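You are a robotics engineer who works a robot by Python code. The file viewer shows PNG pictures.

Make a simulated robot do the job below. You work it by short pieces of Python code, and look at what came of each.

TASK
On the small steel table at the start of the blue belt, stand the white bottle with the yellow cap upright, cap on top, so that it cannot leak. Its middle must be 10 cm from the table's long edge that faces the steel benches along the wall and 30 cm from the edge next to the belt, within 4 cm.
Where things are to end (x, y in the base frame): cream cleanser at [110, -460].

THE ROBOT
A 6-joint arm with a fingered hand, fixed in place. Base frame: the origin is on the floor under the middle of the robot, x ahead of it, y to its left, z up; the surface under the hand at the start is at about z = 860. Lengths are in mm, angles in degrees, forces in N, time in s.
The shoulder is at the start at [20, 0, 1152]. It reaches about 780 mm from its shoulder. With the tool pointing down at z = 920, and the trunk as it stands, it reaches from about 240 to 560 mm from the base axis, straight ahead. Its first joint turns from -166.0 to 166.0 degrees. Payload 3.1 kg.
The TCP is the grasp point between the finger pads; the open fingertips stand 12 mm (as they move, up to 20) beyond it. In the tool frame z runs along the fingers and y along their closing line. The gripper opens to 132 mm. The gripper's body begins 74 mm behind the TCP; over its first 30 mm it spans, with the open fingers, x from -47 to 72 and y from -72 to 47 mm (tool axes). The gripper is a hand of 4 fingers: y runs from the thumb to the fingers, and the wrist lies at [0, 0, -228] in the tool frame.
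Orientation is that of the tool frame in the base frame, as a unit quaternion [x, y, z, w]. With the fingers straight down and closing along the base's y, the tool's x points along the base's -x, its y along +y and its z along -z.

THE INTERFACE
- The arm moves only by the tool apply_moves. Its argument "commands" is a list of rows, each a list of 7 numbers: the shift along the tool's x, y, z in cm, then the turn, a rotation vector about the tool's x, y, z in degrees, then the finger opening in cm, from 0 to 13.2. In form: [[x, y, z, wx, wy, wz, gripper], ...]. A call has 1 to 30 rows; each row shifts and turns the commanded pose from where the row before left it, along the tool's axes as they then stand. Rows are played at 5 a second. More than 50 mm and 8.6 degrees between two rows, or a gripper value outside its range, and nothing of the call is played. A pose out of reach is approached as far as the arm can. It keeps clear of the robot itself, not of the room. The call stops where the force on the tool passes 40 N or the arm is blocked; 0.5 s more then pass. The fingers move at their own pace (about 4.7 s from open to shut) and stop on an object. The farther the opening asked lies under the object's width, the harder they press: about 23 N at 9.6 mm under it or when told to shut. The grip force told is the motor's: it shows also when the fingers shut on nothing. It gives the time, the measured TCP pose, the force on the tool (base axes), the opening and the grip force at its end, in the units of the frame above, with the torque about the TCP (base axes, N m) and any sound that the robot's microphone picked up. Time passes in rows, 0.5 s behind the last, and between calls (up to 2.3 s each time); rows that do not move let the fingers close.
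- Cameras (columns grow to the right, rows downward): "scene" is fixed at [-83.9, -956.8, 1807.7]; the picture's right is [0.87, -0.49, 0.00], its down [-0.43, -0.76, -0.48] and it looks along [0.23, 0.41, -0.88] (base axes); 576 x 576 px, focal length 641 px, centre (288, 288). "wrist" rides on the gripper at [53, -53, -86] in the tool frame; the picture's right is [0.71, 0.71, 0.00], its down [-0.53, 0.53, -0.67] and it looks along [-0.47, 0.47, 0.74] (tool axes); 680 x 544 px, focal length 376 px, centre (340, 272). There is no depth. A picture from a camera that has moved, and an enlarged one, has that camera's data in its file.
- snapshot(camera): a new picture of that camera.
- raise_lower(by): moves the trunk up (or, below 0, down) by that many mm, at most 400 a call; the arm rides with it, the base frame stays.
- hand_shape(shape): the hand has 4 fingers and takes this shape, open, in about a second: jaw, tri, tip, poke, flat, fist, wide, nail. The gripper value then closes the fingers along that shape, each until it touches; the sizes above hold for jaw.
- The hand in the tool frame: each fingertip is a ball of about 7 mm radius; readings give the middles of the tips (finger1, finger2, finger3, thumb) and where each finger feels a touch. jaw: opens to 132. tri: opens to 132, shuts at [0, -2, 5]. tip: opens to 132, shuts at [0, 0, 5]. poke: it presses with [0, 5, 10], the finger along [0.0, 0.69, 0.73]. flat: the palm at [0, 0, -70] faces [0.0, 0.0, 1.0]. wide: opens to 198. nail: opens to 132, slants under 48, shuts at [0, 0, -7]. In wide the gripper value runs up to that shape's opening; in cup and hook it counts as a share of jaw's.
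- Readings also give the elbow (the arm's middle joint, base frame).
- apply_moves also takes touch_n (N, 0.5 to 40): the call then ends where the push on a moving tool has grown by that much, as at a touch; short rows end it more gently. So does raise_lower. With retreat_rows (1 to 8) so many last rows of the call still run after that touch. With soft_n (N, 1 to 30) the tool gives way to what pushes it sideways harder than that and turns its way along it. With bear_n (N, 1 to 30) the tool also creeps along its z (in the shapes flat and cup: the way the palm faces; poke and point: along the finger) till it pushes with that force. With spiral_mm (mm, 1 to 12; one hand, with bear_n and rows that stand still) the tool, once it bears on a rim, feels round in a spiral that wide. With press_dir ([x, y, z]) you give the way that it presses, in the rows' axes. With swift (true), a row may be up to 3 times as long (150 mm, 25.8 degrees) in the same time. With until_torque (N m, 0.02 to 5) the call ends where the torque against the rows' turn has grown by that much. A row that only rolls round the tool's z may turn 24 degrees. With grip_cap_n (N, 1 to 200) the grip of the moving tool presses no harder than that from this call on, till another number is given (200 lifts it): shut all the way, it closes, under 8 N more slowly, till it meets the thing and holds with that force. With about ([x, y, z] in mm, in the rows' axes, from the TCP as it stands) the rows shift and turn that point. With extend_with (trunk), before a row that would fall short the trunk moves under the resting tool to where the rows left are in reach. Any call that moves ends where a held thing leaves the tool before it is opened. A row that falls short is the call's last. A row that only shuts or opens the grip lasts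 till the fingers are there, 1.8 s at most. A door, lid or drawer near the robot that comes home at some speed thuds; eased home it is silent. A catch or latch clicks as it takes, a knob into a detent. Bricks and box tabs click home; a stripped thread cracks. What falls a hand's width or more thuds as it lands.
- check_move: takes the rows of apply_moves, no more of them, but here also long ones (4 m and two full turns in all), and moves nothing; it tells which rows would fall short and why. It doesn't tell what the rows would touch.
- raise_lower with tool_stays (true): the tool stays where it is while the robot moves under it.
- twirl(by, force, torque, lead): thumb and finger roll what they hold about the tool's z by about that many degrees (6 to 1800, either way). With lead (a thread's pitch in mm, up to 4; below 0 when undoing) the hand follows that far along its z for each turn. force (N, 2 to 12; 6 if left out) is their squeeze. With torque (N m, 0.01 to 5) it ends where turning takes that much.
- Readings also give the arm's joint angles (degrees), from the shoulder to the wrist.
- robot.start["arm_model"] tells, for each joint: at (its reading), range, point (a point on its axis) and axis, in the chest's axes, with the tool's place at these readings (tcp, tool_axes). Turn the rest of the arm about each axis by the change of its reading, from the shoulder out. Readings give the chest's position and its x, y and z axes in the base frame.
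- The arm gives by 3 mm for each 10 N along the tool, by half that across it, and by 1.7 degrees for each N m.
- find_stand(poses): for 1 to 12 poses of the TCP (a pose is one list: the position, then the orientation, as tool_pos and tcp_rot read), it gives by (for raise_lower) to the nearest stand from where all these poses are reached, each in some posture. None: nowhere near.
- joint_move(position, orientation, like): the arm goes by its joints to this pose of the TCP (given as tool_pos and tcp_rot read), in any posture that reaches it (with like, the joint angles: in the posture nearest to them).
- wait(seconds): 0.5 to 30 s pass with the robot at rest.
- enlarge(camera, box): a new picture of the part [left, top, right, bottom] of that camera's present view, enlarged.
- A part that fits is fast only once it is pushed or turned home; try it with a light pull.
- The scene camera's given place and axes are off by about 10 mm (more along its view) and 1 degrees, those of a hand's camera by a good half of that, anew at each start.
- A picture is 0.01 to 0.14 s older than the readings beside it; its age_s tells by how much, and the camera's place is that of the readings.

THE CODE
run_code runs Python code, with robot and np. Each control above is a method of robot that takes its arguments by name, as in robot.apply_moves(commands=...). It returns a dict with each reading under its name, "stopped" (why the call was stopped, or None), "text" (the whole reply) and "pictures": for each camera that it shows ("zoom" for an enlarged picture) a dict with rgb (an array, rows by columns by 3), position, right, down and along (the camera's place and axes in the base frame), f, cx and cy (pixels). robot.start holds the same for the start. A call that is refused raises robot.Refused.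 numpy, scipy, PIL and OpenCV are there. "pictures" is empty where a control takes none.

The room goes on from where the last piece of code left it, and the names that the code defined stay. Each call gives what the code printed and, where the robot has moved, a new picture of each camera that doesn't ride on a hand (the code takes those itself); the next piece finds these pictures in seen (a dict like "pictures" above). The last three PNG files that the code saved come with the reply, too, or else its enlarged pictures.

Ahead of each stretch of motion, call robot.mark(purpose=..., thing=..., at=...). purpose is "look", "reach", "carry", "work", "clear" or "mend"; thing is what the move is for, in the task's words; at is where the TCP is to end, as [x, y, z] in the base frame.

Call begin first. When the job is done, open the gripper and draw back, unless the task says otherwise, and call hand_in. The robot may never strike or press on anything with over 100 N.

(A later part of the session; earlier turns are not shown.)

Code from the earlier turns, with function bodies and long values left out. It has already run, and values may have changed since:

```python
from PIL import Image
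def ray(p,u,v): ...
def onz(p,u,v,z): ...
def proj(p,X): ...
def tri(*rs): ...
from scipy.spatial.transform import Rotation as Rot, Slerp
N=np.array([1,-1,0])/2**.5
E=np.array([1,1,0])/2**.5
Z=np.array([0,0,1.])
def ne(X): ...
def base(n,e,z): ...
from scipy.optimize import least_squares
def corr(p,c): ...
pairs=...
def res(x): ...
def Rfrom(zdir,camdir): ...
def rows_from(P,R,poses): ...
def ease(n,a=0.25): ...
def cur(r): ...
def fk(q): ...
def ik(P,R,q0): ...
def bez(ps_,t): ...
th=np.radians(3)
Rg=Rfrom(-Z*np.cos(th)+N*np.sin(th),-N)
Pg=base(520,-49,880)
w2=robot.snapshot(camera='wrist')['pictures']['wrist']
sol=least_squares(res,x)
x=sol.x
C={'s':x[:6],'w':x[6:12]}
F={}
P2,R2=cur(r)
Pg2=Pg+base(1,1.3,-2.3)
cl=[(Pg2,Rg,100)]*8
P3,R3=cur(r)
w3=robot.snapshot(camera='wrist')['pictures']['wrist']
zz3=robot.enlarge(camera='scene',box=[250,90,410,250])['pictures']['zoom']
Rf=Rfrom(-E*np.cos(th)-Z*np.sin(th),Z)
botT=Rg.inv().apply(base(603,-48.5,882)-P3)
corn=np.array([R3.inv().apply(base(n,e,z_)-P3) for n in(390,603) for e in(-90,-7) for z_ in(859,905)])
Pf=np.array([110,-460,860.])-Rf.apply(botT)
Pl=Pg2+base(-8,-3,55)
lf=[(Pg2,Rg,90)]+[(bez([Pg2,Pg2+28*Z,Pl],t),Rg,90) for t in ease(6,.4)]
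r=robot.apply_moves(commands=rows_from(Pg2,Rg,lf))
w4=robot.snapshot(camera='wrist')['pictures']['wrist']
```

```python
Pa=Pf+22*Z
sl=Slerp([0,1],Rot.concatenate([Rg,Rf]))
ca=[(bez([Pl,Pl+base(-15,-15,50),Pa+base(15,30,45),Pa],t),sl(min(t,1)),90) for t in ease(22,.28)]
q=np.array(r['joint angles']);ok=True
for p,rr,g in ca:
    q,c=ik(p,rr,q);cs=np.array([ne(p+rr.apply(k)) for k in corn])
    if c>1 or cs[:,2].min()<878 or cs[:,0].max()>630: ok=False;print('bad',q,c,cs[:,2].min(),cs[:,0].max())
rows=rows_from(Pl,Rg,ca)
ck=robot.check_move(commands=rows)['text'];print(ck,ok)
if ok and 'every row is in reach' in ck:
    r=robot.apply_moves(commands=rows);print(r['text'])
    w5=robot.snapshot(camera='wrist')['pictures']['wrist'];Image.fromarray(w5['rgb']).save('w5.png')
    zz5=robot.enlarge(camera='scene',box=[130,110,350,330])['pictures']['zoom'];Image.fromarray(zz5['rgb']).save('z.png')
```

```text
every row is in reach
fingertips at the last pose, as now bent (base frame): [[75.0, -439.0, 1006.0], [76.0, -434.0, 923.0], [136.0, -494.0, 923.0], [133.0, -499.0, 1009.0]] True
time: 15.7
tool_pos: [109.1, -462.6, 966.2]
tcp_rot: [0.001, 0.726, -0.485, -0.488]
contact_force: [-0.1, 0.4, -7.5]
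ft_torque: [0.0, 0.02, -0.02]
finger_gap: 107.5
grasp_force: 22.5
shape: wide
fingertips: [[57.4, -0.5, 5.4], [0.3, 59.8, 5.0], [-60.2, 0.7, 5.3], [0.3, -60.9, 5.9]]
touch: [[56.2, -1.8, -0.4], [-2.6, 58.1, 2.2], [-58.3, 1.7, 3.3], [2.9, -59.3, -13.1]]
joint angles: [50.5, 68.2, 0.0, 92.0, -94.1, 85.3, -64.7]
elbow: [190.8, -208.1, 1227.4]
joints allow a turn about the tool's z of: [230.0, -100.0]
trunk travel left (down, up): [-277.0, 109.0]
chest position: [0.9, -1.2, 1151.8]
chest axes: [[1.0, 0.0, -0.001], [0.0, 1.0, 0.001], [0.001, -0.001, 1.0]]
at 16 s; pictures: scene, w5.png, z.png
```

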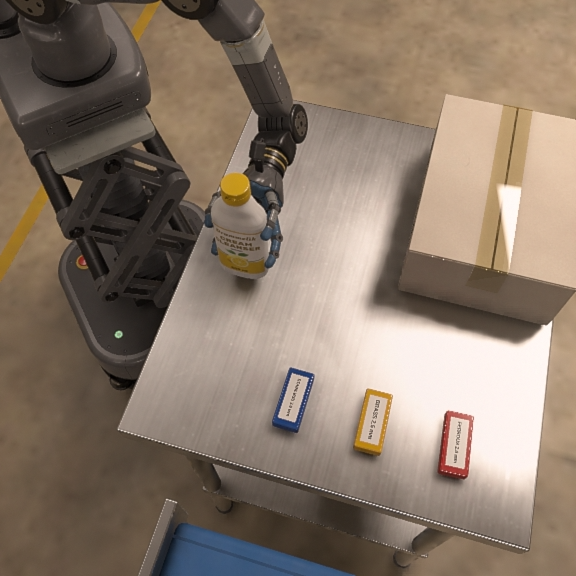

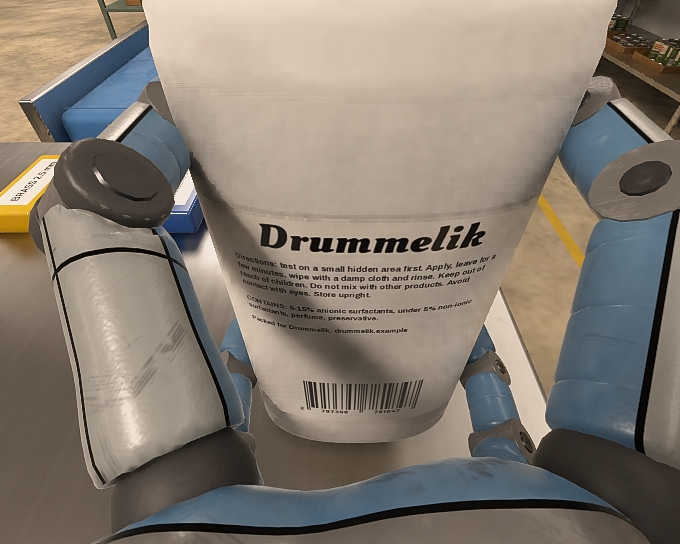

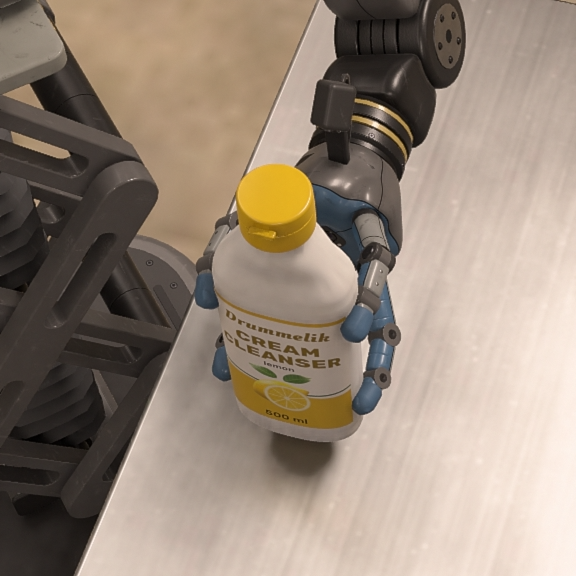

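```python
steps=np.cumsum([4,5,5,4,3]+[1.3]*10)
lo=[(Pa-d*Z,Rf,90) for d in steps]
r=robot.apply_moves(commands=rows_from(Pa,Rf,lo),touch_n=5);print(r['text'])
w6=robot.snapshot(camera='wrist')['pictures']['wrist'];Image.fromarray(w6['rgb']).save('w6.png')
zz6=robot.enlarge(camera='scene',box=[170,160,320,310])['pictures']['zoom'];Image.fromarray(zz6['rgb']).save('z.png')
P6,R6=cur(r);print('axis',R6.apply(Rg.inv().apply(-N))*100,P6+R6.apply(botT))
```

```text
time: 18.2
tool_pos: [108.5, -462.5, 943.3]
tcp_rot: [0.001, 0.726, -0.487, -0.486]
contact_force: [-0.4, -0.8, -3.7]
ft_torque: [-0.05, -0.02, -0.03]
finger_gap: 107.2
grasp_force: 22.2
shape: wide
fingertips: [[57.4, -0.5, 5.4], [0.3, 59.8, 5.0], [-60.2, 0.7, 5.3], [0.3, -60.9, 5.9]]
touch: [[56.1, -1.9, 0.4], [-2.3, 57.8, 2.5], [-58.4, 1.6, 2.4], [2.4, -59.1, -13.2]]
joint angles: [50.5, 72.8, 0.0, 88.5, -94.2, 85.4, -63.5]
elbow: [192.4, -211.5, 1200.6]
joints allow a turn about the tool's z of: [230.0, -100.0]
trunk travel left (down, up): [-277.0, 109.0]
chest position: [1.9, -0.4, 1150.6]
chest axes: [[1.0, 0.0, -0.0008], [0.0, 1.0, 0.0008], [0.0008, -0.0008, 1.0]]
stopped in row 10: the force on the tool changed by as much as was asked; the commanded pose now lies on the row's line, as far along as the tool got
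axis [ -0.3   0.1 100. ] [ 110.6 -460.5  861.7]
at 18 s; pictures: scene, w6.png, z.png
```

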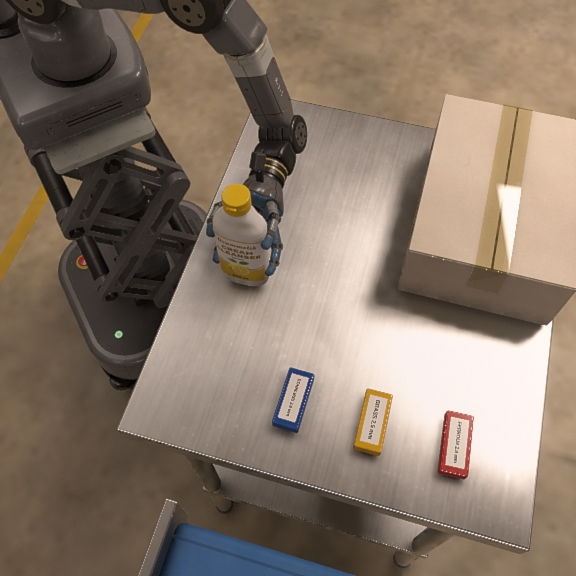

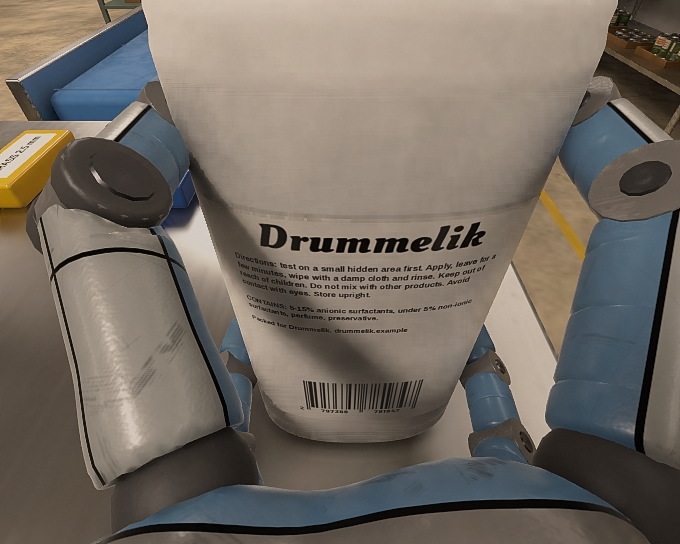

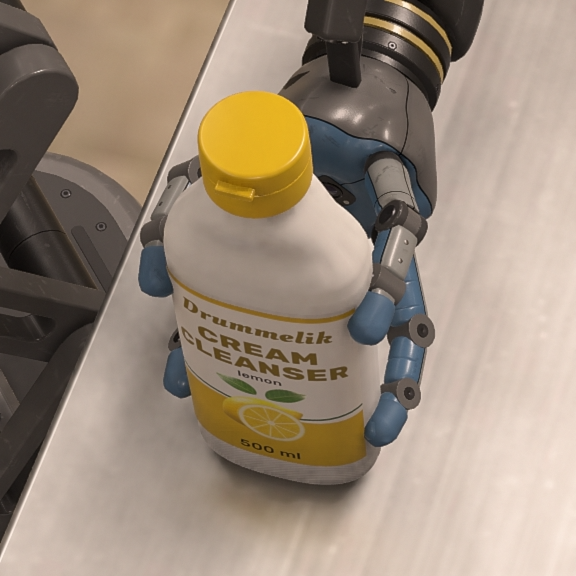

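```python
Pe=P6+base(0,110,70)
robot.mark(purpose='clear',thing='white bottle with the yellow cap',at=[float(v) for v in Pe])
r=robot.apply_moves(commands=[[0,0,0,0,0,0,15.5]]);print(r['text'])
if r['finger_gap']>143 and not r['stopped']:
    bk=[(bez([P6,P6+base(0,65,5),Pe],t),R6,155) for t in ease(9,.35)]
    r=robot.apply_moves(commands=rows_from(P6,R6,bk));print(r['text'])
w7=robot.snapshot(camera='wrist')['pictures']['wrist'];Image.fromarray(w7['rgb']).save('w7.png')
zz7=robot.enlarge(camera='scene',box=[170,160,320,310])['pictures']['zoom'];Image.fromarray(zz7['rgb']).save('z.png')
print('expected cap top px',proj(corr(zz7,C['s']),[110,-460,1074]),'expected base front px',proj(corr(w7,C['w']),np.array([110,-460,861])+22*E))
```

```text
time: 19.9
tool_pos: [107.8, -463.1, 942.8]
tcp_rot: [0.0, 0.725, -0.487, -0.487]
contact_force: [-0.2, -0.1, -0.1]
mean force: [-0.29, -0.38, -0.82]
ft_torque: [-0.02, 0.01, 0.0]
finger_gap: 154.7
grasp_force: 0.1
shape: wide
fingertips: [[84.2, -0.5, -2.1], [0.0, 83.2, -2.6], [-83.2, -0.3, -1.2], [-0.6, -84.6, -2.2]]
joint angles: [50.5, 72.8, 0.0, 88.6, -94.2, 85.3, -63.5]
elbow: [192.4, -211.5, 1200.6]
joints allow a turn about the tool's z of: [230.0, -100.0]
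trunk travel left (down, up): [-277.0, 109.0]
chest position: [1.9, 0.1, 1150.7]
chest axes: [[1.0, 0.0, -0.0009], [0.0, 1.0, 0.0004], [0.0009, -0.0004, 1.0]]
time: 22.1
tool_pos: [185.5, -384.7, 1011.5]
tcp_rot: [0.0, 0.725, -0.487, -0.487]
contact_force: [0.6, -0.6, -0.2]
ft_torque: [-0.01, 0.01, -0.02]
finger_gap: 154.9
grasp_force: 0.1
shape: wide
fingertips: [[84.2, -0.5, -2.1], [0.0, 83.2, -2.6], [-83.2, -0.3, -1.2], [-0.6, -84.6, -2.2]]
joint angles: [34.6, 60.4, 0.0, 95.8, -79.2, 91.3, -68.3]
elbow: [229.7, -145.8, 1256.2]
joints allow a turn about the tool's z of: [240.0, -100.0]
trunk travel left (down, up): [-277.0, 109.0]
chest position: [0.7, 0.3, 1151.3]
chest axes: [[1.0, 0.0, -0.0011], [0.0, 1.0, 0.0001], [0.0011, -0.0001, 1.0]]
expected cap top px [246.6 137.1] expected base front px [349.8 331.8]
at 22 s; pictures: scene, w7.png, z.png
```

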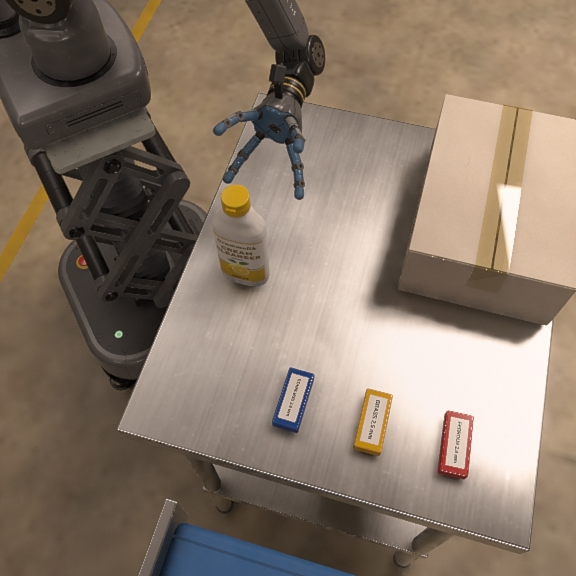

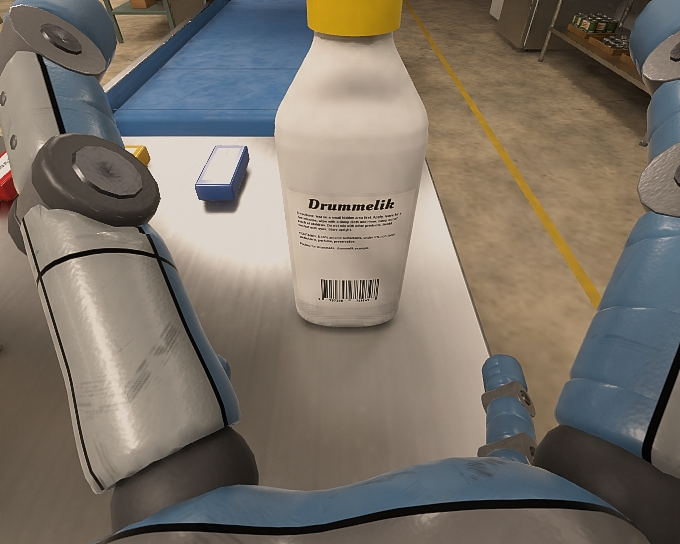

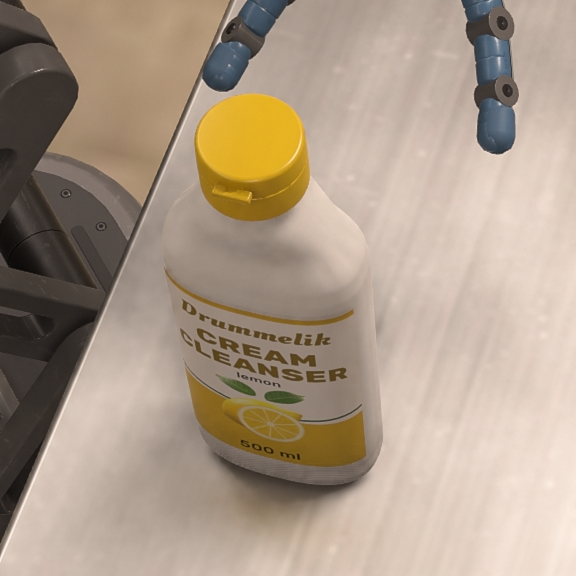

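```python
cw=corr(w7,C['w']);b=onz(cw,347,327,860)-22*E
print('middle',b,'from long edge',ne(b)[0]-ne(onz(cw,472,300,860))[0],'from belt edge',ne(b)[1]-ne(onz(cw,260,137,860))[1])
c_=onz(corr(zz7,C['s']),250,137,1074);print('scene cap',c_,ne(c_)[0]-x[12],ne(c_)[1]-x[13])
```

```text
middle [ 107.8 -465.1  860. ] from long edge 101.82980764654366 from belt edge 297.20377653331195
scene cap [ 111.1 -460.5 1074. ] 102.2151047953065 300.5826693454821
at 22 s; pictures: none, as the robot has not moved
```

Request:
hand_in()

```text
Handed in.
```

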